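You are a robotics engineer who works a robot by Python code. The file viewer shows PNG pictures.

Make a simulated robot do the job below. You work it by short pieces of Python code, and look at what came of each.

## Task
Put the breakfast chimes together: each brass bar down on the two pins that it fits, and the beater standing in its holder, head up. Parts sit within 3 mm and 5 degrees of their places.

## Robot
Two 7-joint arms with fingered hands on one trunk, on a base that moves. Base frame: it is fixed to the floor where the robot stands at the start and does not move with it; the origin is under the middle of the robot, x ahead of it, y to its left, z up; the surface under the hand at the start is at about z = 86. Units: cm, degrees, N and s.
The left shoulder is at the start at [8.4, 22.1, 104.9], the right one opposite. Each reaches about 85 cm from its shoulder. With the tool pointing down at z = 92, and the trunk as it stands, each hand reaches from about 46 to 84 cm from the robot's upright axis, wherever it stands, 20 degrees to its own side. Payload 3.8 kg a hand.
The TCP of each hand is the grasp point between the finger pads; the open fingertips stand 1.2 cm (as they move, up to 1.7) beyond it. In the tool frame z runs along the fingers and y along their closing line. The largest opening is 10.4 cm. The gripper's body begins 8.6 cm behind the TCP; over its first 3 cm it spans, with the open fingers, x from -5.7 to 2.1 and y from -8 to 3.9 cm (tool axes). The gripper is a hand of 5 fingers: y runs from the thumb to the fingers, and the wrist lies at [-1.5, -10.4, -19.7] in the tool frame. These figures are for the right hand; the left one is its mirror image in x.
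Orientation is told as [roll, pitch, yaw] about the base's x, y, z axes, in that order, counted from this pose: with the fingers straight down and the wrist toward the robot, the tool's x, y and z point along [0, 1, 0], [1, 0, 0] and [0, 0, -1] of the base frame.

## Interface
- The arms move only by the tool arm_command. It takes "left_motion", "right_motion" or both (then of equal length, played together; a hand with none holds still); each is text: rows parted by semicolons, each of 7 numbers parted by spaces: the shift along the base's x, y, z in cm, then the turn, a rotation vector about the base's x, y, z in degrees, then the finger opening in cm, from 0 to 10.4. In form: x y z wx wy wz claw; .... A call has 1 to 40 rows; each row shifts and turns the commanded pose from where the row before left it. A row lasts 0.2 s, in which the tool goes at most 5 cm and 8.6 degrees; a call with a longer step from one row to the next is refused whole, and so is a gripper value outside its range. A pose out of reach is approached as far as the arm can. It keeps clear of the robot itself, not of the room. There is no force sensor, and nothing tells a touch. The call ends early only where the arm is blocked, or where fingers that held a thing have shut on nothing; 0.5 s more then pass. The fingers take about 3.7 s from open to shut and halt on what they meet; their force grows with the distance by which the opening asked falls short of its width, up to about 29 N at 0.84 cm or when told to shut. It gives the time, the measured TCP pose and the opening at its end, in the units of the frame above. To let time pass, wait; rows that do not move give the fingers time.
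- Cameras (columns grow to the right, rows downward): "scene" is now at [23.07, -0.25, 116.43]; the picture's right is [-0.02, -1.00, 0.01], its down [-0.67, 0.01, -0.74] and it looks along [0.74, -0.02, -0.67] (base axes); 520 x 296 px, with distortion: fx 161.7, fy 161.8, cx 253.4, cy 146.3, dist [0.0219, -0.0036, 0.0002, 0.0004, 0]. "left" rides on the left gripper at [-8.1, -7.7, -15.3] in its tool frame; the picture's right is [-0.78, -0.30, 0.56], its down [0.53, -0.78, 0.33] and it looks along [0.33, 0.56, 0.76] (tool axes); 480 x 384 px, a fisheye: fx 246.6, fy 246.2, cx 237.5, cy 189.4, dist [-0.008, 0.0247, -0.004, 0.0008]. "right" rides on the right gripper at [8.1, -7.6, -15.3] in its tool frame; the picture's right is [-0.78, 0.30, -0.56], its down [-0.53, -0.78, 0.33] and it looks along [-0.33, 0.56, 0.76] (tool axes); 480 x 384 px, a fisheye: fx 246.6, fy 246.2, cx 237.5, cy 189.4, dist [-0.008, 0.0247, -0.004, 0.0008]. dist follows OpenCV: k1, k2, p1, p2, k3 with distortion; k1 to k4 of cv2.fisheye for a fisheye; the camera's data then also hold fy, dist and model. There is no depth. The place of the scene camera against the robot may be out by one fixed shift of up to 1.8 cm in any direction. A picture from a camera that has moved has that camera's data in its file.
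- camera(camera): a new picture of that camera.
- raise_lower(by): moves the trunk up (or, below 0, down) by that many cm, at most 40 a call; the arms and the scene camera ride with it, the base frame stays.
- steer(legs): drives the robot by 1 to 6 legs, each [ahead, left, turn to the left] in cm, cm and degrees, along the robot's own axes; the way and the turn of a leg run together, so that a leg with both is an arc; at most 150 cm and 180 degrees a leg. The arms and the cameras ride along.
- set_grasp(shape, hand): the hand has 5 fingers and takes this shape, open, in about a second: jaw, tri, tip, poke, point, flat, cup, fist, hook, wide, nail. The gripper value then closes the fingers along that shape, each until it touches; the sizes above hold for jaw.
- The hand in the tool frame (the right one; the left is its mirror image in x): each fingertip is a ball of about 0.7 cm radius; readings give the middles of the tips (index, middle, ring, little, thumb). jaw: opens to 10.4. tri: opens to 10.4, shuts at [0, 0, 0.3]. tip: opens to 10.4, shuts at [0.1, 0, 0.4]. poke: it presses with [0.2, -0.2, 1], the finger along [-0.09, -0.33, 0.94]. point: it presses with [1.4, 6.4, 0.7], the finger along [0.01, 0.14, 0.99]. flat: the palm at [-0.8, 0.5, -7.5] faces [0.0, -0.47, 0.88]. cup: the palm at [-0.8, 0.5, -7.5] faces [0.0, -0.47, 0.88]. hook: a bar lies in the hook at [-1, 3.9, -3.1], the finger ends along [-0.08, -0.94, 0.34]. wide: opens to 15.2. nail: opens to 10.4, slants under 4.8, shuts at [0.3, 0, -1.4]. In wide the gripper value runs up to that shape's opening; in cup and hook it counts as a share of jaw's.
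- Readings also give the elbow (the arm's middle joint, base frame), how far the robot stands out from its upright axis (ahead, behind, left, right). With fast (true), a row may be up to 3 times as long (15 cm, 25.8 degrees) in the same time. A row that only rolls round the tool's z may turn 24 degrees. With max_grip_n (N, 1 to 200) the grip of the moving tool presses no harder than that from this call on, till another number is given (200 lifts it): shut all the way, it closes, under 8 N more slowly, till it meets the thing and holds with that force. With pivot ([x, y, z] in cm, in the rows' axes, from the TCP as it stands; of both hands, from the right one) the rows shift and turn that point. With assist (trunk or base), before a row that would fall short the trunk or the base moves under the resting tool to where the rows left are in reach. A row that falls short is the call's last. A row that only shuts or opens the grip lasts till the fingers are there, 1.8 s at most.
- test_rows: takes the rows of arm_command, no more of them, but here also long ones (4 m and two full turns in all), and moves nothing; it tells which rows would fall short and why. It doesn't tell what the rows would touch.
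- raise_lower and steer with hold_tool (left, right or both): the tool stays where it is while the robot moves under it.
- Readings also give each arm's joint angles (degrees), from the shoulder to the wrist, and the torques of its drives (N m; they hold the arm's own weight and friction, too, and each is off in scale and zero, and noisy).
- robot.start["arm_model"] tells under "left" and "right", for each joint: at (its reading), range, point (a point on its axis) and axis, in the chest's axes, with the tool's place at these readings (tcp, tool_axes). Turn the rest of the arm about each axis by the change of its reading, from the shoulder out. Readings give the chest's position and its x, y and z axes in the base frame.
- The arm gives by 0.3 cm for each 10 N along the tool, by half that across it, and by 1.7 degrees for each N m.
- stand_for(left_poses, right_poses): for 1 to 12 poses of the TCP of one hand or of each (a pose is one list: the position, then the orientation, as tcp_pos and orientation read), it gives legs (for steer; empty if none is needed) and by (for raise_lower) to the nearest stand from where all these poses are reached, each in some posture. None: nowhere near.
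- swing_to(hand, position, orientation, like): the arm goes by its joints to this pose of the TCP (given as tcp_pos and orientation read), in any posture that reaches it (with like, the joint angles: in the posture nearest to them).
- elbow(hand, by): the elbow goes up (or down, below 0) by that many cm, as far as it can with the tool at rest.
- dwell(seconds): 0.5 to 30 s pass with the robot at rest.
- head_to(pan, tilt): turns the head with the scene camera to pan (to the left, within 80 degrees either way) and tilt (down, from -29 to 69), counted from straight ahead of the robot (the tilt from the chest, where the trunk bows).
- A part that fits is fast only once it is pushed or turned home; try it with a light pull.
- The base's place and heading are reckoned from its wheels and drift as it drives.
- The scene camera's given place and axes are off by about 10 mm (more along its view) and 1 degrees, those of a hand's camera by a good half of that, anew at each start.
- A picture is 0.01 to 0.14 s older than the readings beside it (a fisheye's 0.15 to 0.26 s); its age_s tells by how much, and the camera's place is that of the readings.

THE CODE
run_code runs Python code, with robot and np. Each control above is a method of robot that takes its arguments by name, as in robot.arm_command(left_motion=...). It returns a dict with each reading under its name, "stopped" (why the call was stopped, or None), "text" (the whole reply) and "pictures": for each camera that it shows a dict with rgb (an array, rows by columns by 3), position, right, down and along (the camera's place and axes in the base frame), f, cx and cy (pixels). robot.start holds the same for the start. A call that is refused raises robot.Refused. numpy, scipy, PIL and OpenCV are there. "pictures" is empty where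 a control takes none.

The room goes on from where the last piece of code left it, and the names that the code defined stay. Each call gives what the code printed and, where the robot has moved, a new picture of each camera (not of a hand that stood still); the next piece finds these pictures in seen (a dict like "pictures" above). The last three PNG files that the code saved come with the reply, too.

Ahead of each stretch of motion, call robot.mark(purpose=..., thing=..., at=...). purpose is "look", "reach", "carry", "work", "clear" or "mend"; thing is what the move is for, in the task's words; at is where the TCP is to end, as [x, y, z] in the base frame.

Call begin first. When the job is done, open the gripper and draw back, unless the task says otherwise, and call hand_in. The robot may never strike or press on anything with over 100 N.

Request:
begin()

```text
The code runs in /workdir/runs/start0.
time_s: 0.0
left_tcp_pos: [52.02, 14.05, 120.35]
left_orientation: [0.0, 0.1, 0.0]
left_grip_width: 10.37
left_shape: jaw
left_fingertips: [[-0.59, 5.78, 0.34], [1.08, 5.92, 0.45], [2.76, 5.94, 0.0], [4.3, 5.7, -1.86], [0.02, -5.9, 0.12]]
left_joint angles: [127.1, 32.9, -55.4, 87.8, 75.0, -115.2, 47.8]
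left_joint torques: [13.35, -1.69, 5.22, -2.22, -0.36, 0.59, 0.02]
left_elbow: [31.6, 35.77, 116.24]
right_tcp_pos: [47.64, -29.66, 121.5]
right_orientation: [-0.1, 0.0, 0.1]
right_grip_width: 10.37
right_shape: jaw
right_fingertips: [[0.62, 5.82, 0.23], [-1.11, 5.88, 0.4], [-2.79, 5.89, -0.05], [-4.34, 5.68, -1.95], [-0.03, -5.87, 0.31]]
right_joint angles: [130.7, 56.1, -55.5, 92.5, -95.9, 115.2, -146.8]
right_joint torques: [7.77, -2.28, 5.45, -0.94, -0.32, -0.93, -0.04]
right_elbow: [24.29, -44.96, 114.57]
trunk travel left (down, up): [-13.9, 31.8]
robot x, y, heading: [0.24, 0.31, -0.3]
stands out: [59.7, 31.6, 43.9, 52.6]
chest position: [4.6, -0.08, 105.79]
chest axes: [[0.9655, 0.0, -0.2604], [0.0, 1.0, 0.0], [0.2604, 0.0, 0.9655]]
head pan, tilt: [-1.2, 26.8]
at 0 s; pictures: scene, right, left
```

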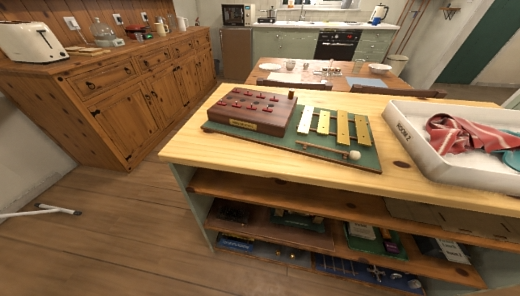

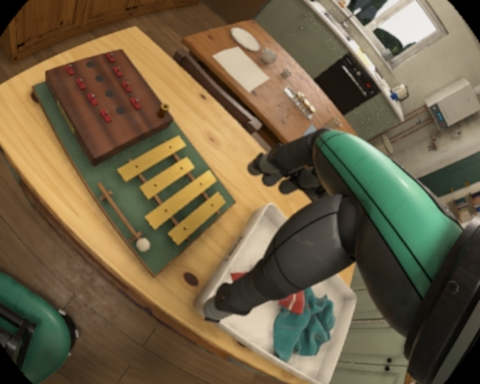

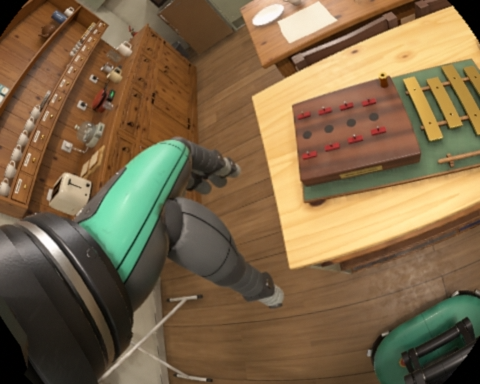

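```python
from PIL import Image
import cv2
S=robot.start
print(S.keys())
P0=S['pictures']
for k,p in P0.items():
    print(k,{a:(b if a!='rgb' else b.shape) for a,b in p.items()})
def crop(p,box,s,name):
    im=Image.fromarray(p['rgb'] if isinstance(p,dict) else p).crop(box)
    im=im.resize((int(im.width*s),int(im.height*s)),Image.BICUBIC); im.save(name)
crop(P0['scene'],(190,70,400,185),6,'a.png')
crop(P0['right'],(20,35,250,290),5,'b.png')
crop(P0['left'],(280,45,480,215),6,'c.png')
print(S['arm_model'])
```

```text
dict_keys(['stopped', 'text', 'time_s', 'left_tcp_pos', 'left_orientation', 'left_grip_width', 'left_shape', 'left_fingertips', 'left_joint angles', 'left_joint torques', 'left_elbow', 'right_tcp_pos', 'right_orientation', 'right_grip_width', 'right_shape', 'right_fingertips', 'right_joint angles', 'right_joint torques', 'right_elbow', 'trunk travel left (down, up)', 'robot x, y, heading', 'stands out', 'chest position', 'chest axes', 'head pan, tilt', 'pictures', 'arm_model'])
scene {'position': array([ 23.07,  -0.25, 116.43]), 'right': array([-0.0195, -0.9998,  0.0052]), 'down': array([-0.6674,  0.0091, -0.7447]), 'along': array([ 0.7445, -0.018 , -0.6674]), 'f': 161.7, 'cx': 253.4, 'cy': 146.3, 'fy': 161.8, 'dist': array([ 0.0219, -0.0036,  0.0002,  0.0004,  0.    ]), 'model': 'radial', 'age_s': 0.101, 'rgb': (296, 520, 3)}
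right {'position': array([ 40.06, -21.51, 136.74]), 'right': array([ 0.2964, -0.7752,  0.5578]), 'down': array([-0.7759, -0.536 , -0.3326]), 'along': array([ 0.5568, -0.3344, -0.7603]), 'f': 246.6, 'cx': 237.5, 'cy': 189.4, 'fy': 246.2, 'dist': array([-0.008 ,  0.0247, -0.004 ,  0.0008]), 'model': 'fisheye', 'age_s': 0.214, 'rgb': (384, 480, 3)}
left {'position': array([ 44.44,   5.98, 135.65]), 'right': array([-0.2956, -0.7768, -0.5559]), 'down': array([-0.7779,  0.5336, -0.3319]), 'along': array([ 0.5544,  0.3344, -0.762 ]), 'f': 246.6, 'cx': 237.5, 'cy': 189.4, 'fy': 246.2, 'dist': array([-0.008 ,  0.0247, -0.004 ,  0.0008]), 'model': 'fisheye', 'age_s': 0.213, 'rgb': (384, 480, 3)}
{'left': {'at': [127.1, 32.86, -55.37, 87.84, 75.05, -115.17, 47.77], 'range': [[-66.0, 170.0], [-23.0, 147.0], [-147.0, 147.0], [2.0, 144.0], [-164.0, 164.0], [-115.0, 115.0], [-172.0, 172.0]], 'point': [[3.96, 15.21, 0.02], [3.96, 22.11, 0.02], [9.83, 26.87, 4.46], [23.56, 35.92, 16.96], [25.94, 30.56, 26.15], [26.8, 15.61, 42.68], [31.14, 15.62, 39.3]], 'axis': [[0.0, -1.0, 0.0], [-0.6034, 0.0, 0.7974], [-0.6698, -0.5426, -0.5068], [0.7424, -0.4773, -0.4701], [-0.0383, 0.6703, -0.7411], [-0.4546, -0.6722, -0.5844], [-0.7891, -0.0003, 0.6143]], 'slides': [False, False, False, False, False, False, False], 'tcp': [42.02, 14.12, 26.36], 'tool_axes': [[-0.0003, 1.0, 0.0001], [0.9655, 0.0003, 0.2605], [0.2605, 0.0002, -0.9655]]}, 'right': {'at': [130.66, 56.09, -55.46, 92.5, -95.85, 115.16, -146.84], 'range': [[-66.0, 170.0], [-23.0, 147.0], [-147.0, 147.0], [2.0, 144.0], [-164.0, 164.0], [-115.0, 115.0], [-172.0, 172.0]], 'point': [[3.96, -15.2, 0.02], [3.96, -22.11, 0.02], [7.67, -29.38, 3.21], [16.75, -44.98, 13.23], [19.39, -42.18, 23.43], [22.3, -31.13, 42.59], [26.64, -31.14, 39.21]], 'axis':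 [[0.0, -1.0, 0.0], [0.6519, 0.0, -0.7583], [0.423, -0.83, 0.3636], [-0.8938, -0.3162, 0.318], [0.1303, 0.4953, 0.8589], [-0.3357, 0.8372, -0.4318], [0.789, -0.0005, -0.6145]], 'slides': [False, False, False, False, False, False, False], 'tcp': [37.52, -29.64, 26.26], 'tool_axes': [[0.0004, 1.0, -0.0003], [0.9655, -0.0003, 0.2603], [0.2603, -0.0004, -0.9655]]}}
at 0 s; pictures: a.png, b.png, c.png
```

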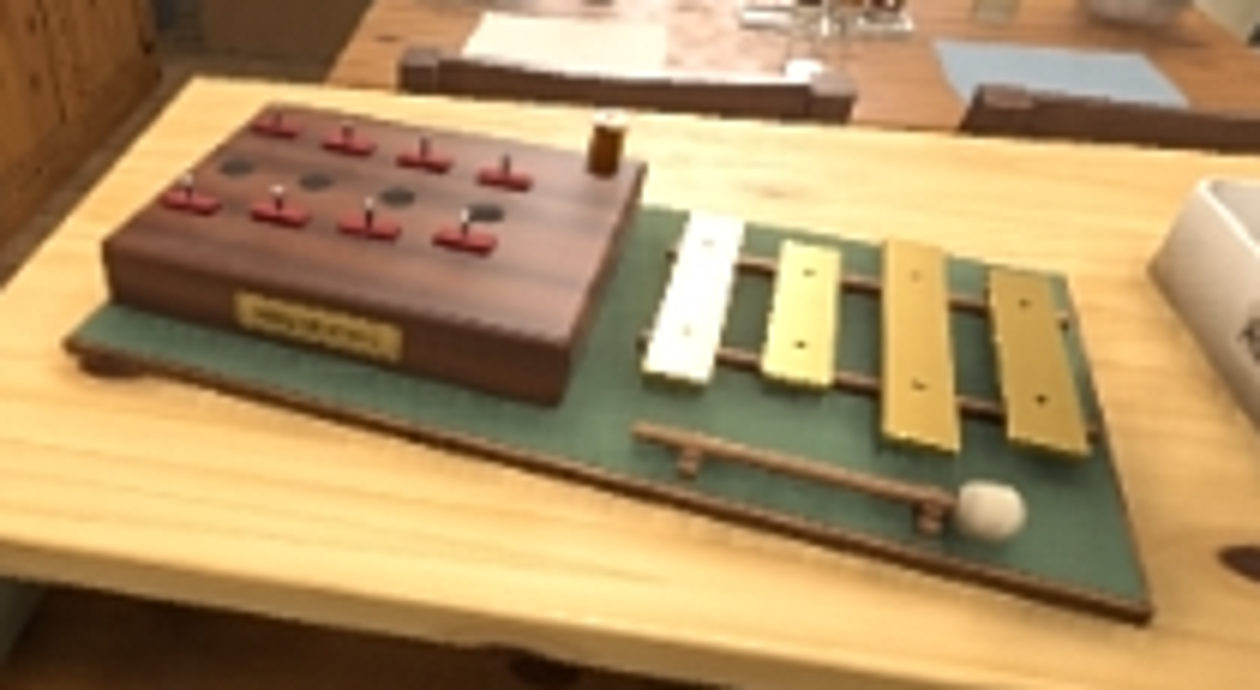

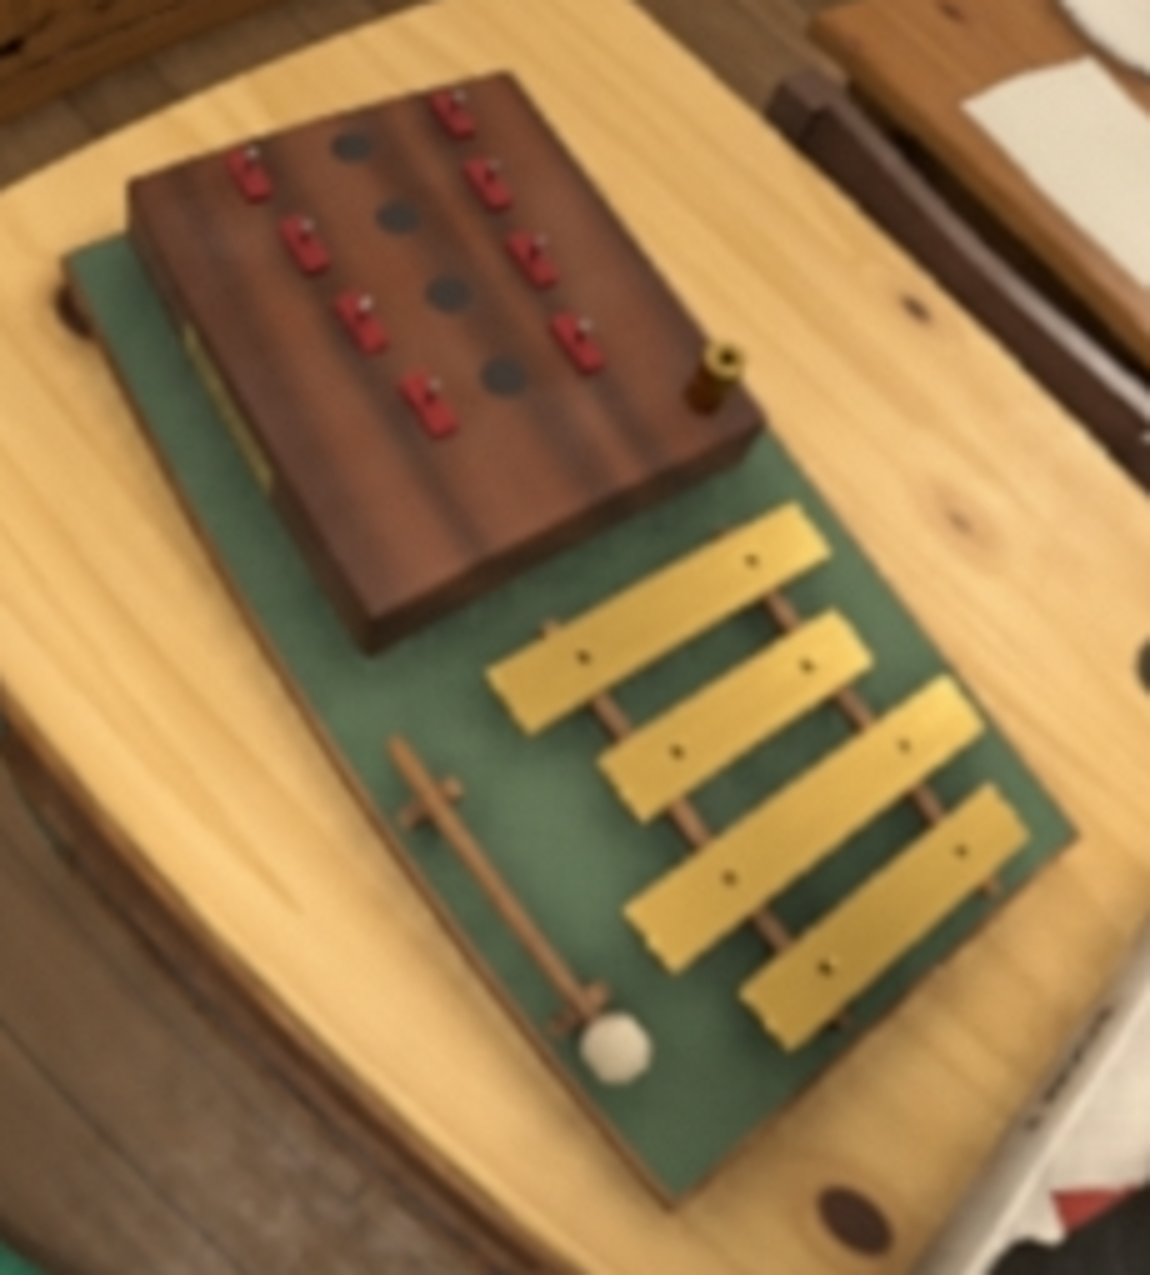

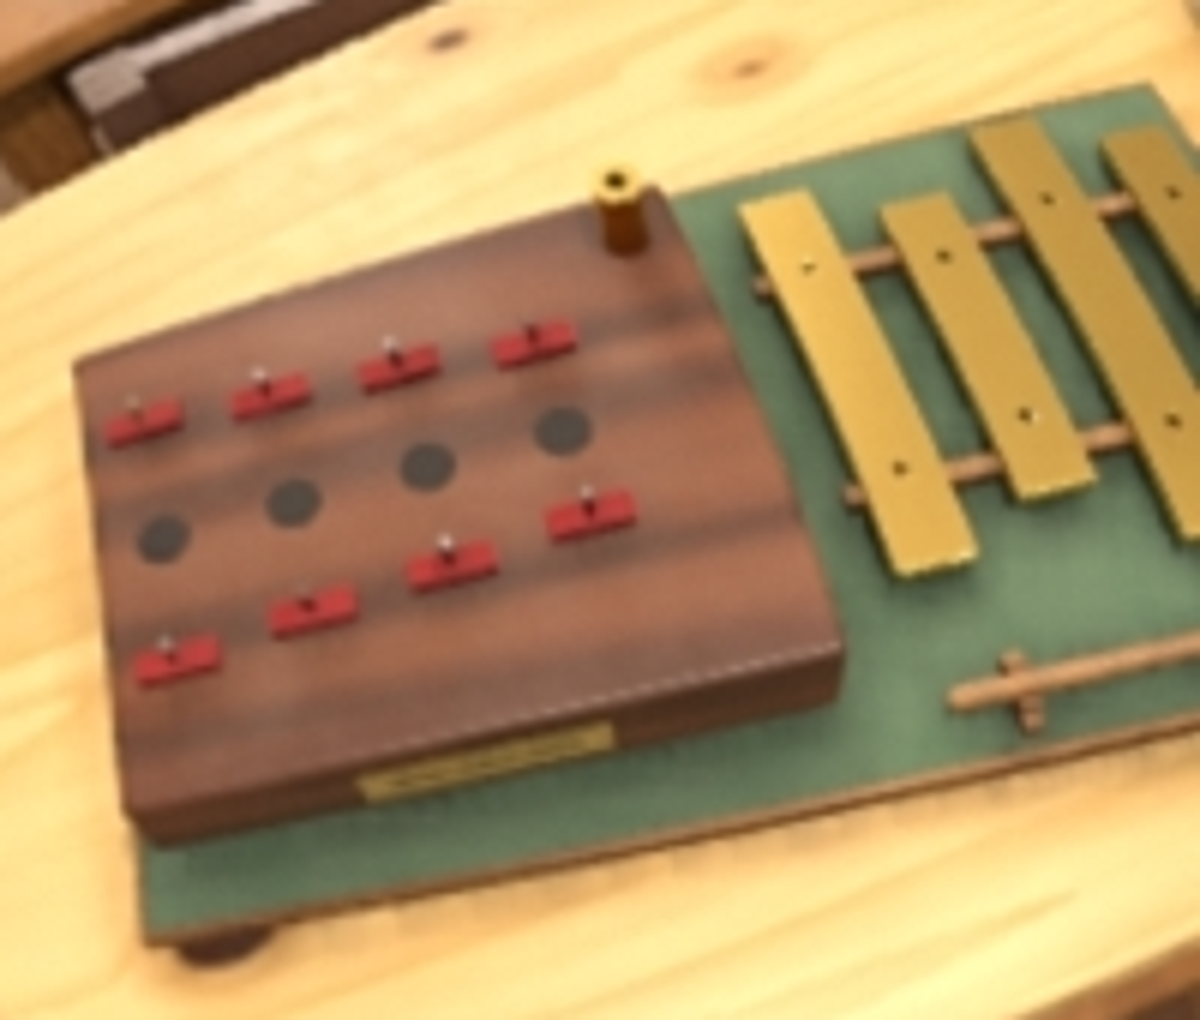

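```python
from scipy.spatial.transform import Rotation as Rot
from scipy.optimize import least_squares
np.set_printoptions(precision=2,suppress=True,linewidth=160)
def camR(p):
    R=np.stack([p['right'],p['down'],p['along']],1)
    u,s,vt=np.linalg.svd(R); return u@vt
def proj_c(p,Xc):
    Xc=np.atleast_2d(Xc); d=p['dist']
    if p['model']=='fisheye':
        r=np.hypot(Xc[:,0],Xc[:,1])+1e-12; th=np.arctan2(r,Xc[:,2])
        td=th*(1+d[0]*th**2+d[1]*th**4+d[2]*th**6+d[3]*th**8)
        x=Xc[:,0]/r*td;y=Xc[:,1]/r*td
    else:
        a=Xc[:,0]/Xc[:,2];b=Xc[:,1]/Xc[:,2];r2=a*a+b*b
        k=1+d[0]*r2+d[1]*r2**2+d[4]*r2**3
        x=a*k+2*d[2]*a*b+d[3]*(r2+2*a*a); y=b*k+d[2]*(r2+2*b*b)+2*d[3]*a*b
    return np.stack([p['f']*x+p['cx'],p['fy']*y+p['cy']],1)
def pose(p,e=None):
    R=camR(p);t=np.array(p['position'],float)
    if e is not None:
        t=t+R@e[:3]; R=R@Rot.from_rotvec(np.radians(e[3:6])).as_matrix()
    return R,t
def proj(p,X,e=None):
    R,t=pose(p,e); return proj_c(p,(np.atleast_2d(X)-t)@R)
def ray(p,uv,e=None):
    R,t=pose(p,e); d=p['dist']
    x=(uv[0]-p['cx'])/p['f'];y=(uv[1]-p['cy'])/p['fy']
    if p['model']=='fisheye':
        td=np.hypot(x,y)+1e-12;th=td
        for i in range(20): th=td/(1+d[0]*th**2+d[1]*th**4+d[2]*th**6+d[3]*th**8)
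        v=np.array([x/td*np.sin(th),y/td*np.sin(th),np.cos(th)])
    else:
        K=np.array([[p['f'],0,p['cx']],[0,p['fy'],p['cy']],[0,0,1]])
        q=cv2.undistortPoints(np.array([[uv]],float),K,np.array(d))[0,0]; v=np.array([q[0],q[1],1]);v/=np.linalg.norm(v)
    return t,R@v
def onz(p,uv,z,e=None):
    t,v=ray(p,uv,e); return t+v*(z-t[2])/v[2]
def tri(rays):
    A=np.zeros((3,3));b=np.zeros(3)
    for t,v in rays:
        M=np.eye(3)-np.outer(v,v);A+=M;b+=M@t
    X=np.linalg.solve(A,b)
    return X,[np.linalg.norm(np.cross(X-t,v)) for t,v in rays]
def un(box,s): return lambda U,V:((U+.5)/s-.5+box[0],(V+.5)/s-.5+box[1])
ua=un((190,70),6);ub=un((20,35),5);uc=un((280,45),6)
obs0={
 'd1':dict(scene=ua(236,166),right=ub(351,148),left=uc(163,539)),
 'd2':dict(scene=ua(315,181),right=ub(397,218),left=uc(294,503)),
 'd3':dict(scene=ua(398,197),right=ub(448,295),left=uc(428,467)),
 'd4':dict(scene=ua(486,213),right=ub(504,377),left=uc(563,431)),
 'hold':dict(scene=ua(610,119),right=ub(727,357),left=uc(616,181)),
 'Af':dict(scene=ua(709,243),right=ub(752,560),left=uc(809,266)),
 'An':dict(scene=ua(687,331),right=ub(584,657),left=uc(900,468)),
 'Bf':dict(scene=ua(808,272),right=ub(807,665),left=uc(944,256)),
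 'Bn':dict(scene=ua(800,345),right=ub(678,751),left=uc(1026,415)),
 'Cf':dict(scene=ua(916,275),right=ub(905,745),left=uc(1047,198)),
 'Cn':dict(scene=ua(919,385),right=ub(730,877),left=uc(1173,420)),
 'Df':dict(scene=ua(1023,302),right=ub(962,851),left=uc(1173,192)),
 'Dn':dict(scene=ua(1042,400),right=ub(826,967)),
 'head':dict(scene=ua(990,511),right=ub(616,1048)),
 'tail':dict(scene=ua(635,430),right=ub(396,741),left=uc(951,698)),
 'bNR':dict(scene=ua(571,345),right=ub(372,617),left=uc(841,645)),
 'bNL':dict(scene=ua(103,243),right=ub(128,186),left=uc(127,812)),
 'bFL':dict(scene=ua(272,102),right=ub(510,71),left=uc(75,362)),
 'bFR':dict(scene=ua(646,160),right=ub(765,418),left=uc(660,185)),
 'mNR':dict(scene=ua(1151,606),right=ub(675,1203)),
 'mFR':dict(scene=ua(1066,272),right=ub(1078,832),left=uc(1150,83)),
 'mNL':dict(scene=ua(65,342),right=ub(63,260),left=uc(145,935)),
}
for k,o in obs0.items():
    X,r=tri([ray(P0[c],uv) for c,uv in o.items()]); print(k,X,np.array(r))
names=list(obs0)
X0=np.array([tri([ray(P0[c],uv) for c,uv in obs0[k].items()])[0] for k in names])
cams=['scene','right','left']
sig={'scene':np.array([.7,.7,1,.7,.7,.7]),'right':np.array([.35,.35,.5,.4,.4,.4]),'left':np.array([.35,.35,.5,.4,.4,.4])}
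def res(x):
    E={c:x[6*i:6*i+6] for i,c in enumerate(cams)};X=x[18:].reshape(-1,3);r=[]
    for i,k in enumerate(names):
        for c,uv in obs0[k].items(): r+=list((proj(P0[c],X[i],E[c])[0]-uv)/(0.25 if k[0] in 'dABCDh' else .6))
    for c in cams: r+=list(E[c]/sig[c])
    return np.array(r)
sol=least_squares(res,np.r_[np.zeros(18),X0.ravel()])
print(sol.cost,sol.x[:18].reshape(3,6))
E0={c:sol.x[6*i:6*i+6] for i,c in enumerate(cams)}
W=dict(zip(names,sol.x[18:].reshape(-1,3)))
for k in W: print(k,W[k])
for b in 'ABCD':
    d=W[b+'f']-W[b+'n'];print(b,np.linalg.norm(d),np.degrees(np.arctan2(d[1],d[0])))
```

```text
d1 [78.5   6.25 91.15] [1.2  0.55 1.23]
d2 [76.55  1.46 91.12] [1.2  0.53 1.21]
d3 [74.66 -3.34 91.  ] [1.19 0.47 1.17]
d4 [72.77 -8.16 90.93] [1.14 0.42 1.11]
hold [ 78.56 -15.91  93.84] [1.27 0.54 1.16]
Af [ 74.76 -22.24  87.63] [1.31 0.39 1.08]
An [ 65.55 -18.41  87.64] [1.15 0.19 1.01]
Bf [ 71.84 -27.21  87.31] [1.25 0.35 1.01]
Bn [ 64.43 -24.14  87.4 ] [1.18 0.24 0.97]
Cf [ 71.29 -33.23  87.25] [1.19 0.39 0.88]
Cn [ 60.82 -28.81  87.38] [1.17 0.31 0.89]
Df [ 68.21 -37.95  87.25] [1.29 0.49 0.84]
Dn [ 60.45 -34.61  86.08] [0.69 0.69]
head [ 52.25 -27.78  86.54] [0.64 0.64]
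tail [ 57.62 -13.85  87.59] [1.06 0.05 1.02]
bNR [ 60.18 -10.69  90.74] [0.94 0.1  1.01]
bNL [69.55 12.58 91.04] [1.04 0.51 1.16]
bFL [89.61  4.76 90.55] [1.29 0.71 1.26]
bFR [ 79.71 -18.85  90.7 ] [1.24 0.47 1.09]
mNR [ 47.97 -33.01  85.18] [0.78 0.78]
mFR [ 73.65 -43.91  85.83] [1.25 0.52 0.82]
mNL [67.12 14.89 86.51] [1.15 0.47 1.33]
16.828246548591807 [[ 1.18 -0.86 -0.61  0.15  0.83  0.26]
 [-0.15  0.1   1.2  -0.09 -0.16  0.  ]
 [-0.44  0.33 -0.58  0.17  0.08 -0.11]]
d1 [77.94  5.18 92.07]
d2 [75.96  0.46 92.08]
d3 [74.02 -4.27 92.03]
d4 [72.07 -8.99 92.04]
hold [ 77.48 -16.56  95.09]
Af [ 73.66 -22.69  89.14]
An [ 64.8  -18.97  89.04]
Bf [ 70.68 -27.44  88.98]
Bn [ 63.58 -24.48  88.97]
Cf [ 70.01 -33.17  89.06]
Cn [ 59.98 -28.94  89.07]
Df [ 66.94 -37.66  89.13]
Dn [ 58.77 -34.27  89.  ]
head [ 51.36 -28.01  89.05]
tail [ 57.19 -14.53  88.82]
bNR [ 59.75 -11.43  91.86]
bNL [69.33 11.54 91.77]
bFL [88.71  3.66 91.57]
bFR [ 78.53 -19.4   92.09]
mNR [ 47.29 -32.94  87.69]
mFR [ 72.05 -43.29  87.92]
mNL [66.98 13.81 87.29]
A 9.6040951781322 -22.822196928890826
B 7.696130690832865 -22.628840905561976
C 10.884249144834225 -22.840889887242493
D 8.845158197646269 -22.58731754891497
at 0 s; pictures: none, as the robot has not moved
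```

```python
th=np.radians(-22.7);U=np.array([np.cos(th),np.sin(th),0]);V=np.array([-np.sin(th),np.cos(th),0]);Z=np.array([0,0,1.])
def topview(p,c,z,hw,hh,s,e=None,U=U,V=V):
    a=(np.arange(int(2*hw*s))+.5)/s-hw;b=(np.arange(int(2*hh*s))+.5)/s-hh
    A,B=np.meshgrid(a,b)
    X=np.array([c[0],c[1],z])-A[...,None]*V-B[...,None]*U
    q=proj(p,X.reshape(-1,3),e).reshape(A.shape+(2,)).astype(np.float32)
    return cv2.remap(p['rgb'],q[...,0],q[...,1],cv2.INTER_CUBIC)
Image.fromarray(topview(P0['right'],(64,-26),89.05,15,16,36,E0['right'])).save('a.png')
Image.fromarray(topview(P0['left'],(74,-4),92.4,15,13,36,E0['left'])).save('b.png')
for uv in [(158,153),(300,181),(519,218),(222,83),(480,103)]:
    print('table',onz(P0['scene'],uv,86,E0['scene']))
for uv in [(290,266),(470,212),(252,96)]:
    print('table L',onz(P0['left'],uv,86,E0['left']))
for uv in [(213,253),(300,268),(430,292)]:
    print('floor',onz(P0['scene'],uv,0,E0['scene']),onz(P0['scene'],uv,10,E0['scene']))
for z in (20,30):
  print('base',[onz(P0['left'],uv,z,E0['left']) for uv in [(370,355),(385,332),(420,312),(455,295)]],[onz(P0['right'],uv,z,E0['right']) for uv in [(0,272),(60,312),(78,335)]])
rp=[[69,-21,89,0,0,67.3],[67,-26,89,0,0,67.3],[65,-31,89,0,0,67.3],[63,-36,89,0,0,67.3],[78,5.2,92.8,0,0,67.3],[78,5.2,98,0,0,67.3],[72,-9,92.8,0,0,67.3]]
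print(robot.stand_for(right_poses=rp)['text'])
```

```text
table [56.22 23.39 86.  ]
table [ 45.92 -13.55  86.  ]
table [ 36.46 -53.94  86.  ]
table [107.72  11.59  86.  ]
table [ 83.55 -97.84  86.  ]
table L [55.92 23.05 86.  ]
table L [ 45.71 -14.78  86.  ]
table L [108.34  11.66  86.  ]
floor [55.66 21.34  0.  ] [52.89 19.4  10.  ]
floor [ 46.58 -31.02   0.  ] [ 44.58 -28.5   10.  ]
floor [ 34.77 -98.58   0.  ] [ 33.78 -90.31  10.  ]
base [array([15.81, 26.33, 20.  ]), array([22.86, 16.44, 20.  ]), array([23.53, -0.75, 20.  ]), array([ 21.77, -17.51,  20.  ])] [array([21.42, 13.97, 20.  ]), array([ 21.  , -17.14,  20.  ]), array([ 15.52, -28.11,  20.  ])]
base [array([18.23, 24.61, 30.  ]), array([24.68, 15.56, 30.  ]), array([25.29, -0.14, 30.  ]), array([ 23.68, -15.46,  30.  ])] [array([23.07, 10.87, 30.  ]), array([ 22.69, -17.55,  30.  ]), array([ 17.69, -27.57,  30.  ])]
legs: [[22.5, 7.5, 0.0]]
by: 0.0
at 0 s; pictures: scene, a.png, b.png
```

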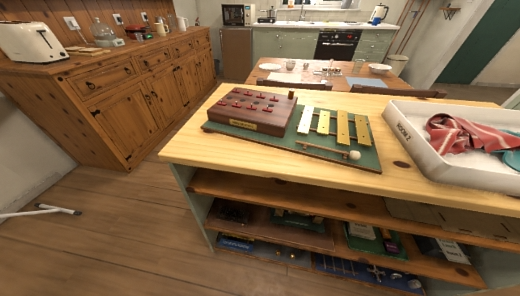

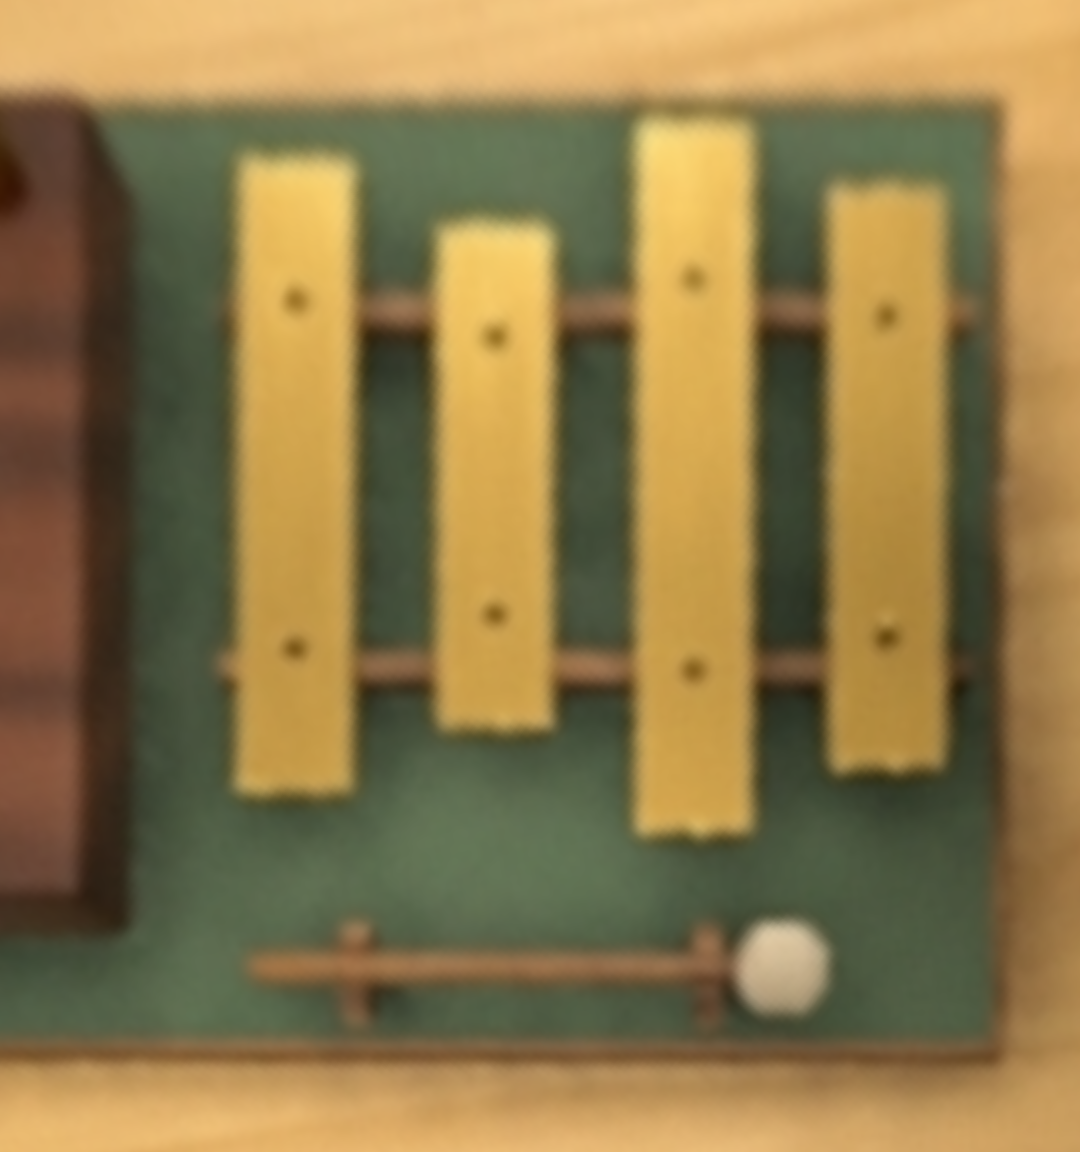

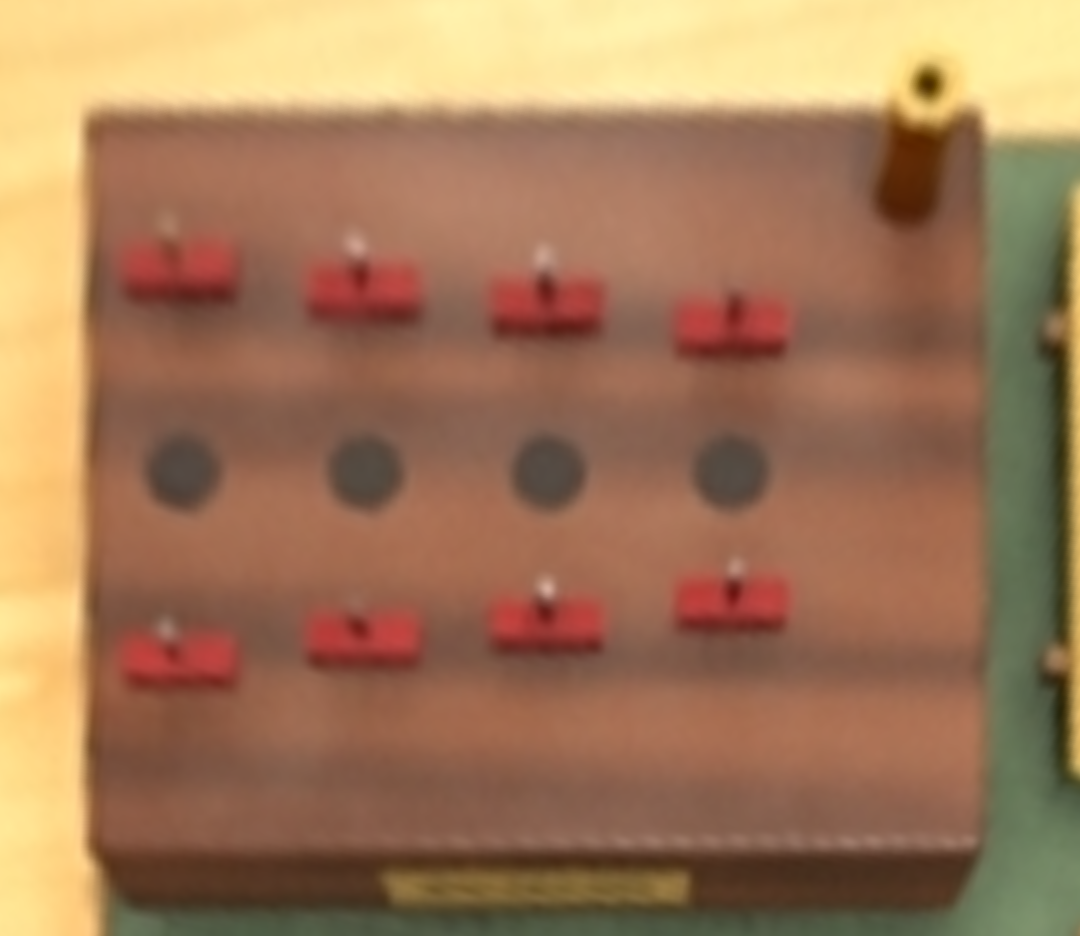

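```python
AM=S['arm_model']
R0=np.array([[0,1,0],[1,0,0],[0,0,-1.]]).T
def oriR(o): return Rot.from_euler('xyz',o,degrees=True).as_matrix()@R0
def Rori(R): return Rot.from_matrix(R@R0.T).as_euler('xyz',degrees=True)
def fk(h,q):
    m=AM[h];R=np.eye(3);t=np.zeros(3);pts=[]
    for i in range(7):
        a=np.array(m['axis'][i]);a=a/np.linalg.norm(a);p=np.array(m['point'][i])
        pts.append(R@p+t)
        Ri=Rot.from_rotvec(a*np.radians(q[i]-m['at'][i])).as_matrix()
        t=R@(p-Ri@p)+t;R=R@Ri
    return R@np.array(m['tcp'])+t,R@np.array(m['tool_axes']).T,np.array(pts)
CH=np.array(S['chest axes']).T;CP=np.array(S['chest position'])
def chest(st,dz=0):
    Rz=Rot.from_euler('z',st[2],degrees=True).as_matrix()
    return Rz@CH,Rz@CP+np.array([st[0],st[1],dz])
def ik(h,pos,R,ch,q0,w=0.01):
    Rc,pc=ch;rg=np.array(AM[h]['range'])
    def f(q):
        p,Rt,_=fk(h,q)
        return np.r_[Rc@p+pc-pos,Rot.from_matrix(R.T@Rc@Rt).as_rotvec()*30,(q-q0)*w]
    s=least_squares(f,np.clip(q0,rg[:,0]+.1,rg[:,1]-.1),bounds=(rg[:,0],rg[:,1]))
    pts=fk(h,s.x)[2]@Rc.T+pc
    return s.x,np.linalg.norm(s.fun[:6]),pts
def horizR(az):
    z=np.array([np.cos(np.radians(az)),np.sin(np.radians(az)),0]);x=-Z
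    return np.stack([x,np.cross(z,x),z],1)
for st,dz in [((14,3,-14),0),((15,8,-14),0),((13,-2,-14),0),((14,3,-14),8)]:
    print(st,dz,'dist to edge',47.8-(st[0]*.97-st[1]*.242))
    ch=chest(st,dz);q=np.array(AM['right']['at'])
    for p in [rp[2],rp[5],rp[4],rp[0],rp[3],rp[6]]:
        q,e,pts=ik('right',np.array(p[:3])+[0,0,.7],oriR(p[3:]),ch,q);print('  R',p[:3],q.round(0),round(e,2),pts[3].round(0))
    q=np.array(AM['left']['at'])
    for p,R in [([53.5,-23,89.5],oriR([0,0,-22.7])),([77.5,-16.5,106],horizR(-70)),([77.5,-16.5,102],horizR(-70)),([77.5,-16.5,102],horizR(-40))]:
        q,e,pts=ik('left',np.array(p),R,ch,q);print('  L',p,q.round(0),round(e,2),pts[3].round(0))
```

```text
(14, 3, -14) 0 dist to edge 34.946
  R [65, -31, 89] [ 153.   48. -147.  122.  -98.   21. -172.] 17.35 [ 27. -44. 119.]
  R [78, 5.2, 98] [ 118.    8.  -87.   79.  -90.   56. -172.] 11.45 [ 44. -28. 111.]
  R [78, 5.2, 92.8] [ 117.    8.  -94.   80.  -90.   49. -172.] 10.84 [ 44. -28. 111.]
  R [69, -21, 89] [ 147.   37. -138.  116.  -90.   20. -172.] 14.27 [ 32. -41. 120.]
  R [63, -36, 89] [ 153.   54. -147.  123. -102.   26. -172.] 19.54 [ 25. -46. 117.]
  R [72, -9, 92.8] [ 120.   31.  -97.  102.  -90.   50. -172.] 11.54 [ 39. -39. 111.]
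  L [53.5, -23, 89.5] [102.   1. -81. 102.  52. -99.  86.] 0.02 [ 55.  13. 104.]
  L [77.5, -16.5, 106] [ 61.  18. -41. 109.  -3. -52. 131.] 0.04 [51. 24. 87.]
  L [77.5, -16.5, 102] [ 56.  19. -42. 108.  -8. -47. 134.] 0.0 [49. 25. 85.]
  L [77.5, -16.5, 102] [ 58.   2. -50. 100. -42. -78. 147.] 0.02 [48. 16. 85.]
(15, 8, -14) 0 dist to edge 35.186
  R [65, -31, 89] [ 153.   53. -147.  122. -102.   25. -172.] 19.6 [ 27. -41. 117.]
  R [78, 5.2, 98] [ 118.   15.  -87.   85.  -90.   57. -172.] 11.84 [ 44. -27. 111.]
  R [78, 5.2, 92.8] [ 118.   15.  -95.   87.  -90.   49. -172.] 11.24 [ 44. -27. 111.]
  R [69, -21, 89] [ 153.   39. -147.  118.  -94.   15. -172.] 15.79 [ 31. -37. 121.]
  R [63, -36, 89] [ 152.   58. -147.  122. -106.   30. -172.] 22.04 [ 25. -42. 115.]
  R [72, -9, 92.8] [ 124.   38. -101.  107.  -90.   48. -172.] 12.94 [ 37. -36. 112.]
  L [53.5, -23, 89.5] [104.  -8. -82.  91.  52. -97.  85.] 0.02 [ 54.  13. 105.]
  L [77.5, -16.5, 106] [ 67.  13. -48. 103.  -8. -54. 138.] 0.04 [53. 26. 88.]
  L [77.5, -16.5, 102] [ 62.  14. -50. 102. -13. -50. 141.] 0.0 [51. 27. 86.]
  L [77.5, -16.5, 102] [ 65.  -3. -56.  91. -41. -81. 152.] 0.02 [50. 18. 87.]
(13, -2, -14) 0 dist to edge 34.705999999999996
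  R [65, -31, 89] [ 154.   42. -147.  121.  -94.   17. -172.] 15.38 [ 28. -47. 120.]
  R [78, 5.2, 98] [ 118.    0.  -87.   72.  -90.   54. -172.] 11.41 [ 44. -30. 111.]
  R [78, 5.2, 92.8] [ 117.    0.  -94.   73.  -90.   48. -172.] 10.81 [ 44. -30. 110.]
  R [69, -21, 89] [ 134.   38. -119.  111.  -90.   33. -172.] 12.74 [ 34. -46. 115.]
  R [63, -36, 89] [ 154.   49. -147.  123.  -98.   22. -172.] 17.23 [ 26. -50. 119.]
  R [72, -9, 92.8] [ 118.   24.  -94.   96.  -90.   51. -172.] 10.43 [ 40. -41. 111.]
  L [53.5, -23, 89.5] [ 100.   11.  -79.  112.   52. -100.   85.] 0.02 [ 55.  13. 103.]
  L [77.5, -16.5, 106] [ 56.  22. -33. 113.   4. -49. 124.] 0.04 [48. 22. 85.]
  L [77.5, -16.5, 102] [ 50.  23. -33. 112.  -0. -44. 125.] 0.0 [46. 22. 84.]
  L [77.5, -16.5, 102] [ 51.   6. -42. 108. -41. -73. 141.] 0.02 [45. 14. 83.]
(14, 3, -14) 8 dist to edge 34.946
  R [65, -31, 89] [ 141.   47. -147.  117. -107.   16. -172.] 15.26 [ 30. -45. 123.]
  R [78, 5.2, 98] [ 117.    7.  -99.   80.  -90.   44. -172.] 10.55 [ 45. -28. 118.]
  R [78, 5.2, 92.8] [ 116.    6. -106.   80.  -90.   37. -172.] 10.05 [ 45. -28. 118.]
  R [69, -21, 89] [ 142.   31. -147.  112.  -95.    7. -172.] 12.15 [ 35. -39. 126.]
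  R [63, -36, 89] [ 141.   53. -147.  118. -112.   19. -172.] 17.45 [ 27. -46. 122.]
  R [72, -9, 92.8] [ 128.   27. -118.  103.  -90.   30. -172.] 10.44 [ 39. -37. 122.]
  L [53.5, -23, 89.5] [ 94.   2. -87. 102.  42. -94.  88.] 0.02 [ 55.  14. 107.]
  L [77.5, -16.5, 106] [ 49.  16. -39. 107. -12. -42. 131.] 0.05 [46. 24. 90.]
  L [77.5, -16.5, 102] [ 44.  15. -39. 104. -18. -36. 134.] 0.01 [44. 24. 89.]
  L [77.5, -16.5, 102] [ 44.  -1. -46.  96. -55. -66. 151.] 0.02 [42. 16. 88.]
at 0 s; pictures: none, as the robot has not moved
```

```python
tg=[[65,-31,89.7],[78,5.2,98],[78,5.2,93.5],[69,-21,89.7],[63,-36,89.7],[72,-9,93.5]]
for st,dz in [((11,-10,-14),0),((11,-10,-22),0),((9,-18,-22),0),((11,-10,-22),10),((9,-18,-14),10),((13,-2,-22),10)]:
    print(st,dz,'dist to edge',47.8-(st[0]*.97-st[1]*.242))
    ch=chest(st,dz);q=np.array(AM['left']['at'])
    for p in tg:
        q,e,pts=ik('left',np.array(p[:3]),oriR([0,0,-112.7]),ch,q);print('  L',p[:3],q.round(0),round(e,2),pts[3].round(0))
    for p,R in [([53.5,-23,89.5],oriR([0,0,-22.7])),([77.5,-16.5,106],horizR(-70)),([77.5,-16.5,102],horizR(-90))]:
        q,e,pts=ik('left',np.array(p),R,ch,q);print('  Lb',p,q.round(0),round(e,2),pts[3].round(0))
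ch=chest((14,3,-14),0);q=np.array([110,40,-70,90,84,-80,-30.])
for p in tg:
    q,e,pts=ik('right',np.array(p[:3]),oriR([0,0,67.3]),ch,q);print('  R',p[:3],q.round(0),round(e,2),pts[3].round(0))
```

```text
(11, -10, -14) 0 dist to edge 34.709999999999994
  L [65, -31, 89.7] [ 90.   8. -55.  64.  89. -87. -48.] 0.04 [53.  4. 99.]
  L [78, 5.2, 98] [ 105.   35.  -51.   39.   98. -115.  -85.] 0.04 [ 53.  18. 106.]
  L [78, 5.2, 93.5] [  98.   38.  -51.   44.   99. -111.  -85.] 0.01 [ 52.  19. 104.]
  L [69, -21, 89.7] [ 89.  21. -54.  69.  96. -91. -54.] 0.02 [53. 11. 99.]
  L [63, -36, 89.7] [ 94.   1. -60.  58.  90. -83. -46.] 0.01 [ 52.   0. 100.]
  L [72, -9, 93.5] [  91.   34.  -49.   69.  101. -101.  -62.] 0.01 [ 52.  17. 100.]
  Lb [53.5, -23, 89.5] [  73.   17.  -56.  125.   34. -115.   64.] 0.05 [50.  9. 91.]
  Lb [77.5, -16.5, 106] [ 43.   5.  -6. 116.  21. -53.  85.] 0.02 [41.  8. 80.]
  Lb [77.5, -16.5, 102] [ 44.   9.   1. 103.  59. -54.  56.] 0.03 [41. 10. 81.]
(11, -10, -22) 0 dist to edge 34.709999999999994
  L [65, -31, 89.7] [ 87.  21. -53.  76.  90. -87. -42.] 0.03 [55.  5. 98.]
  L [78, 5.2, 98] [  99.   51.  -47.   53.  103. -115.  -79.] 0.03 [ 54.  20. 105.]
  L [78, 5.2, 93.5] [  92.   54.  -47.   57.  104. -110.  -81.] 0.01 [ 53.  21. 102.]
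  L [69, -21, 89.7] [ 86.  36. -52.  80.  99. -89. -50.] 0.02 [55. 12. 98.]
  L [63, -36, 89.7] [ 91.  15. -59.  71.  91. -82. -40.] 0.01 [55.  1. 99.]
  L [72, -9, 93.5] [ 86.  49. -46.  79. 105. -99. -59.] 0.01 [ 54.  19. 100.]
  Lb [53.5, -23, 89.5] [  76.   29.  -56.  132.   40. -115.   72.] 0.05 [54. 10. 93.]
  Lb [77.5, -16.5, 106] [ 37.  14.   2. 123.  22. -54.  89.] 0.03 [42.  9. 80.]
  Lb [77.5, -16.5, 102] [ 37.  17.   9. 110.  61. -53.  59.] 0.03 [42. 11. 80.]
(9, -18, -22) 0 dist to edge 34.714
  L [65, -31, 89.7] [ 83.  33. -48.  83.  94. -90. -46.] 0.03 [53.  3. 97.]
  L [78, 5.2, 98] [ 118.   52.  -85.   31.  119. -115.  -99.] 0.25 [ 51.  11. 110.]
  L [78, 5.2, 93.5] [ 113.   55.  -85.   36.  120. -110. -100.] 0.01 [ 51.  13. 108.]
  L [69, -21, 89.7] [107.  53. -85.  82. 123. -79. -63.] 0.03 [ 52.  12. 106.]
  L [63, -36, 89.7] [109.  34. -88.  82. 119. -68. -47.] 0.01 [ 54.   3. 107.]
  L [72, -9, 93.5] [111.  62. -84.  74. 126. -92. -74.] 0.01 [ 49.  16. 107.]
  Lb [53.5, -23, 89.5] [ 99.  59. -74. 142.  60. -93.  79.] 0.06 [ 50.  14. 104.]
  Lb [77.5, -16.5, 106] [ 66.  85. -49. 121.   5. -24. 172.] 0.21 [ 41.  24. 103.]
  Lb [77.5, -16.5, 102] [ 62.  82. -51. 105.   5.  10. 169.] 0.02 [ 41.  24. 102.]
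(11, -10, -22) 10 dist to edge 34.709999999999994
  L [65, -31, 89.7] [ 78.  23. -58.  76.  88. -77. -48.] 0.03 [ 54.   6. 104.]
  L [78, 5.2, 98] [  83.   55.  -44.   59.  103. -106.  -84.] 0.02 [ 52.  21. 110.]
  L [78, 5.2, 93.5] [  78.   55.  -45.   59.  103. -101.  -87.] 0.0 [ 52.  22. 108.]
  L [69, -21, 89.7] [ 74.  36. -52.  80.  93. -82. -57.] 0.02 [ 54.  13. 104.]
  L [63, -36, 89.7] [ 80.  15. -59.  71.  84. -76. -45.] 0.01 [ 54.   2. 104.]
  L [72, -9, 93.5] [ 73.  49. -45.  81. 101. -91. -65.] 0.01 [ 52.  20. 106.]
  Lb [53.5, -23, 89.5] [  46.   24.  -49.  132.   11. -109.   56.] 0.05 [45. 10. 92.]
  Lb [77.5, -16.5, 106] [ 24.   4.   6. 120.  27. -41.  72.] 0.03 [35.  7. 86.]
  Lb [77.5, -16.5, 102] [ 27.   9.  12. 105.  69. -49.  40.] 0.03 [37.  9. 87.]
(9, -18, -14) 10 dist to edge 34.714
  L [65, -31, 89.7] [ 79.  21. -56.  73.  90. -82. -57.] 0.04 [ 50.   3. 104.]
  L [78, 5.2, 98] [ 101.   35.  -53.   20.   92. -112. -107.] 0.22 [ 51.   9. 115.]
  L [78, 5.2, 93.5] [  98.   33.  -54.   15.   91. -109. -112.] 0.04 [ 51.   8. 113.]
  L [69, -21, 89.7] [ 78.  32. -53.  71.  95. -87. -67.] 0.04 [ 49.   8. 104.]
  L [63, -36, 89.7] [ 80.  15. -59.  70.  88. -79. -53.] 0.01 [ 50.  -0. 104.]
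  L [72, -9, 93.5] [ 80.  42. -48.  67. 100. -97. -77.] 0.01 [ 48.  13. 107.]
  Lb [53.5, -23, 89.5] [  39.   26.  -41.  135.   14. -103.   44.] 0.05 [38.  9. 91.]
  Lb [77.5, -16.5, 106] [ 30.   3.   9. 112.  43. -45.  57.] 0.02 [33.  1. 87.]
  Lb [77.5, -16.5, 102] [ 37.   6.  15.  94.  73. -59.  31.] 0.02 [36.  2. 89.]
(13, -2, -22) 10 dist to edge 34.705999999999996
  L [65, -31, 89.7] [ 82.   9. -61.  64.  85. -75. -47.] 0.04 [ 55.   7. 105.]
  L [78, 5.2, 98] [  81.   51.  -44.   69.  103. -100.  -73.] 0.01 [ 55.  28. 109.]
  L [78, 5.2, 93.5] [ 76.  51. -45.  69. 102. -96. -76.] 0.0 [ 54.  28. 107.]
  L [69, -21, 89.7] [ 78.  24. -55.  74.  88. -80. -52.] 0.01 [ 56.  15. 104.]
  L [63, -36, 89.7] [ 84.  -0. -61.  54.  82. -73. -47.] 0.02 [ 54.   2. 106.]
  L [72, -9, 93.5] [ 76.  40. -48.  82.  96. -88. -57.] 0.02 [ 56.  23. 105.]
  Lb [53.5, -23, 89.5] [  55.   11.  -59.  119.    9. -110.   62.] 0.05 [49. 11. 93.]
  Lb [77.5, -16.5, 106] [ 26.  -1.  -6. 117.   8. -38.  84.] 0.03 [37. 12. 87.]
  Lb [77.5, -16.5, 102] [ 29.  17.  -6. 106.  58. -33.  57.] 0.05 [41. 19. 88.]
  R [65, -31, 89.7] [ 92.  52. -64.  84. 109. -82. -51.] 0.01 [ 31. -46. 102.]
  R [78, 5.2, 98] [114. -15. -71.  26. 102. -76. -40.] 0.16 [ 45. -17. 110.]
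  R [78, 5.2, 93.5] [108. -12. -73.  33. 101. -72. -39.] 0.01 [ 46. -19. 107.]
  R [69, -21, 89.7] [ 96.  40. -69.  81. 105. -76. -42.] 0.03 [ 36. -42. 102.]
  R [63, -36, 89.7] [ 93.  58. -65.  82. 113. -84. -58.] 0.01 [ 28. -47. 102.]
  R [72, -9, 93.5] [103.  22. -72.  74. 102. -74. -31.] 0.01 [ 42. -36. 105.]
at 0 s; pictures: none, as the robot has not moved
```

```python
lp=[p+[0,0,-112.7] for p in tg]+[[53.8,-22,89.5,0,0,-22.7],[77.5,-16.5,105]+list(Rori(horizR(-70))),[77.5,-16.5,100]+list(Rori(horizR(-70)))]
print(lp[-1])
print(robot.stand_for(left_poses=[[float(a) for a in p] for p in lp])['text'])
print(robot.test_rows(left_motion="5 -20 -15 0 0 -100 4.2")['text'])
for st,dz in [((12,-5,-18),15),((10,-5,-18),12),((11,-6,-20),20)]:
    print(st,dz,'dist to edge',47.8-(st[0]*.97-st[1]*.242))
    ch=chest(st,dz);q=np.array(AM['left']['at'])
    for p in tg:
        q,e,pts=ik('left',np.array(p[:3]),oriR([0,0,-112.7]),ch,q);print('  L',p[:3],q.round(0),round(e,2),pts[3].round(0))
    for p,R in [([53.5,-23,89.5],oriR([0,0,-22.7])),([77.5,-16.5,106],horizR(-70)),([77.5,-16.5,100],horizR(-70))]:
        q,e,pts=ik('left',np.array(p),R,ch,q);print('  Lb',p,q.round(0),round(e,2),pts[3].round(0),pts[5].round(0))
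```

```text
[77.5, -16.5, 100, np.float64(-90.0), np.float64(0.0), np.float64(20.000000000000004)]
legs: [[15.0, -7.5, 0.0], [0.0, 0.0, -30.0]]
by: 0.0
every row is in reach
left fingertips at the last pose, as now bent (base frame): [[55.4, -11.5, 105.1], [57.1, -11.9, 105.0], [58.7, -12.3, 105.4], [60.3, -12.2, 107.3], [58.0, -0.1, 105.2]]
(12, -5, -18) 15 dist to edge 34.949999999999996
  L [65, -31, 89.7] [ 79.   7. -62.  59.  84. -72. -54.] 0.05 [ 53.   6. 108.]
  L [78, 5.2, 98] [ 81.  45. -47.  60. 100. -99. -82.] 0.01 [ 53.  25. 112.]
  L [78, 5.2, 93.5] [ 77.  44. -48.  59.  99. -95. -86.] 0.0 [ 52.  25. 111.]
  L [69, -21, 89.7] [ 75.  21. -57.  67.  87. -78. -60.] 0.01 [ 53.  13. 107.]
  L [63, -36, 89.7] [ 80.  -3. -62.  49.  82. -71. -54.] 0.02 [ 51.   1. 109.]
  L [72, -9, 93.5] [ 73.  36. -50.  75.  94. -86. -65.] 0.02 [ 53.  21. 108.]
  Lb [53.5, -23, 89.5] [  44.   12.  -57.  118.    1. -101.   55.] 0.05 [43. 12. 95.] [ 44. -18. 109.]
  Lb [77.5, -16.5, 106] [ 23.   1.  -6. 111.  18. -30.  76.] 0.03 [34. 11. 91.] [ 61.  -2. 105.]
  Lb [77.5, -16.5, 100] [ 20.   4.  -9. 104.  21. -19.  75.] 0.01 [32. 13. 91.] [61. -2. 99.]
(10, -5, -18) 12 dist to edge 36.89
  L [65, -31, 89.7] [ 82.   5. -59.  53.  85. -76. -56.] 0.06 [ 51.   5. 107.]
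  L [78, 5.2, 98] [  87.   40.  -47.   51.   97. -103.  -84.] 0.01 [ 52.  23. 111.]
  L [78, 5.2, 93.5] [ 83.  40. -48.  50.  97. -99. -87.] 0.0 [ 52.  23. 110.]
  L [69, -21, 89.7] [ 79.  18. -55.  62.  88. -81. -62.] 0.01 [ 52.  12. 106.]
  L [63, -36, 89.7] [ 85.  -5. -59.  44.  83. -74. -57.] 0.02 [ 50.   0. 108.]
  L [72, -9, 93.5] [ 78.  33. -48.  69.  94. -90. -67.] 0.02 [ 52.  20. 107.]
  Lb [53.5, -23, 89.5] [  49.   12.  -55.  117.    6. -104.   53.] 0.05 [43. 11. 94.] [ 44. -18. 109.]
  Lb [77.5, -16.5, 106] [ 29.  -1.  -4. 109.  19. -35.  74.] 0.03 [34.  9. 89.] [ 61.  -2. 105.]
  Lb [77.5, -16.5, 100] [ 25.   2.  -6. 103.  23. -24.  72.] 0.01 [32. 12. 88.] [61. -2. 99.]
(11, -6, -20) 20 dist to edge 35.678
  L [65, -31, 89.7] [ 75.   9. -62.  56.  84. -69. -59.] 0.06 [ 52.   5. 111.]
  L [78, 5.2, 98] [ 76.  47. -47.  56. 100. -95. -88.] 0.01 [ 52.  24. 116.]
  L [78, 5.2, 93.5] [ 73.  45. -48.  53.  99. -92. -92.] 0.0 [ 52.  23. 115.]
  L [69, -21, 89.7] [ 71.  23. -56.  64.  87. -74. -66.] 0.01 [ 52.  12. 110.]
  L [63, -36, 89.7] [ 76.   0. -62.  48.  82. -67. -59.] 0.02 [ 50.   0. 112.]
  L [72, -9, 93.5] [ 69.  39. -50.  72.  94. -82. -71.] 0.02 [ 51.  20. 112.]
  Lb [53.5, -23, 89.5] [ 34.  15. -53. 116.  -5. -93.  51.] 0.05 [39. 13. 98.] [ 44. -18. 109.]
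  Lb [77.5, -16.5, 106] [ 20.   6.  -5. 106.  23. -21.  75.] 0.03 [32. 13. 96.] [ 61.  -2. 105.]
  Lb [77.5, -16.5, 100] [ 18.  10.  -9.  98.  26. -10.  75.] 0.01 [32. 15. 96.] [61. -2. 99.]
at 0 s; pictures: scene
```

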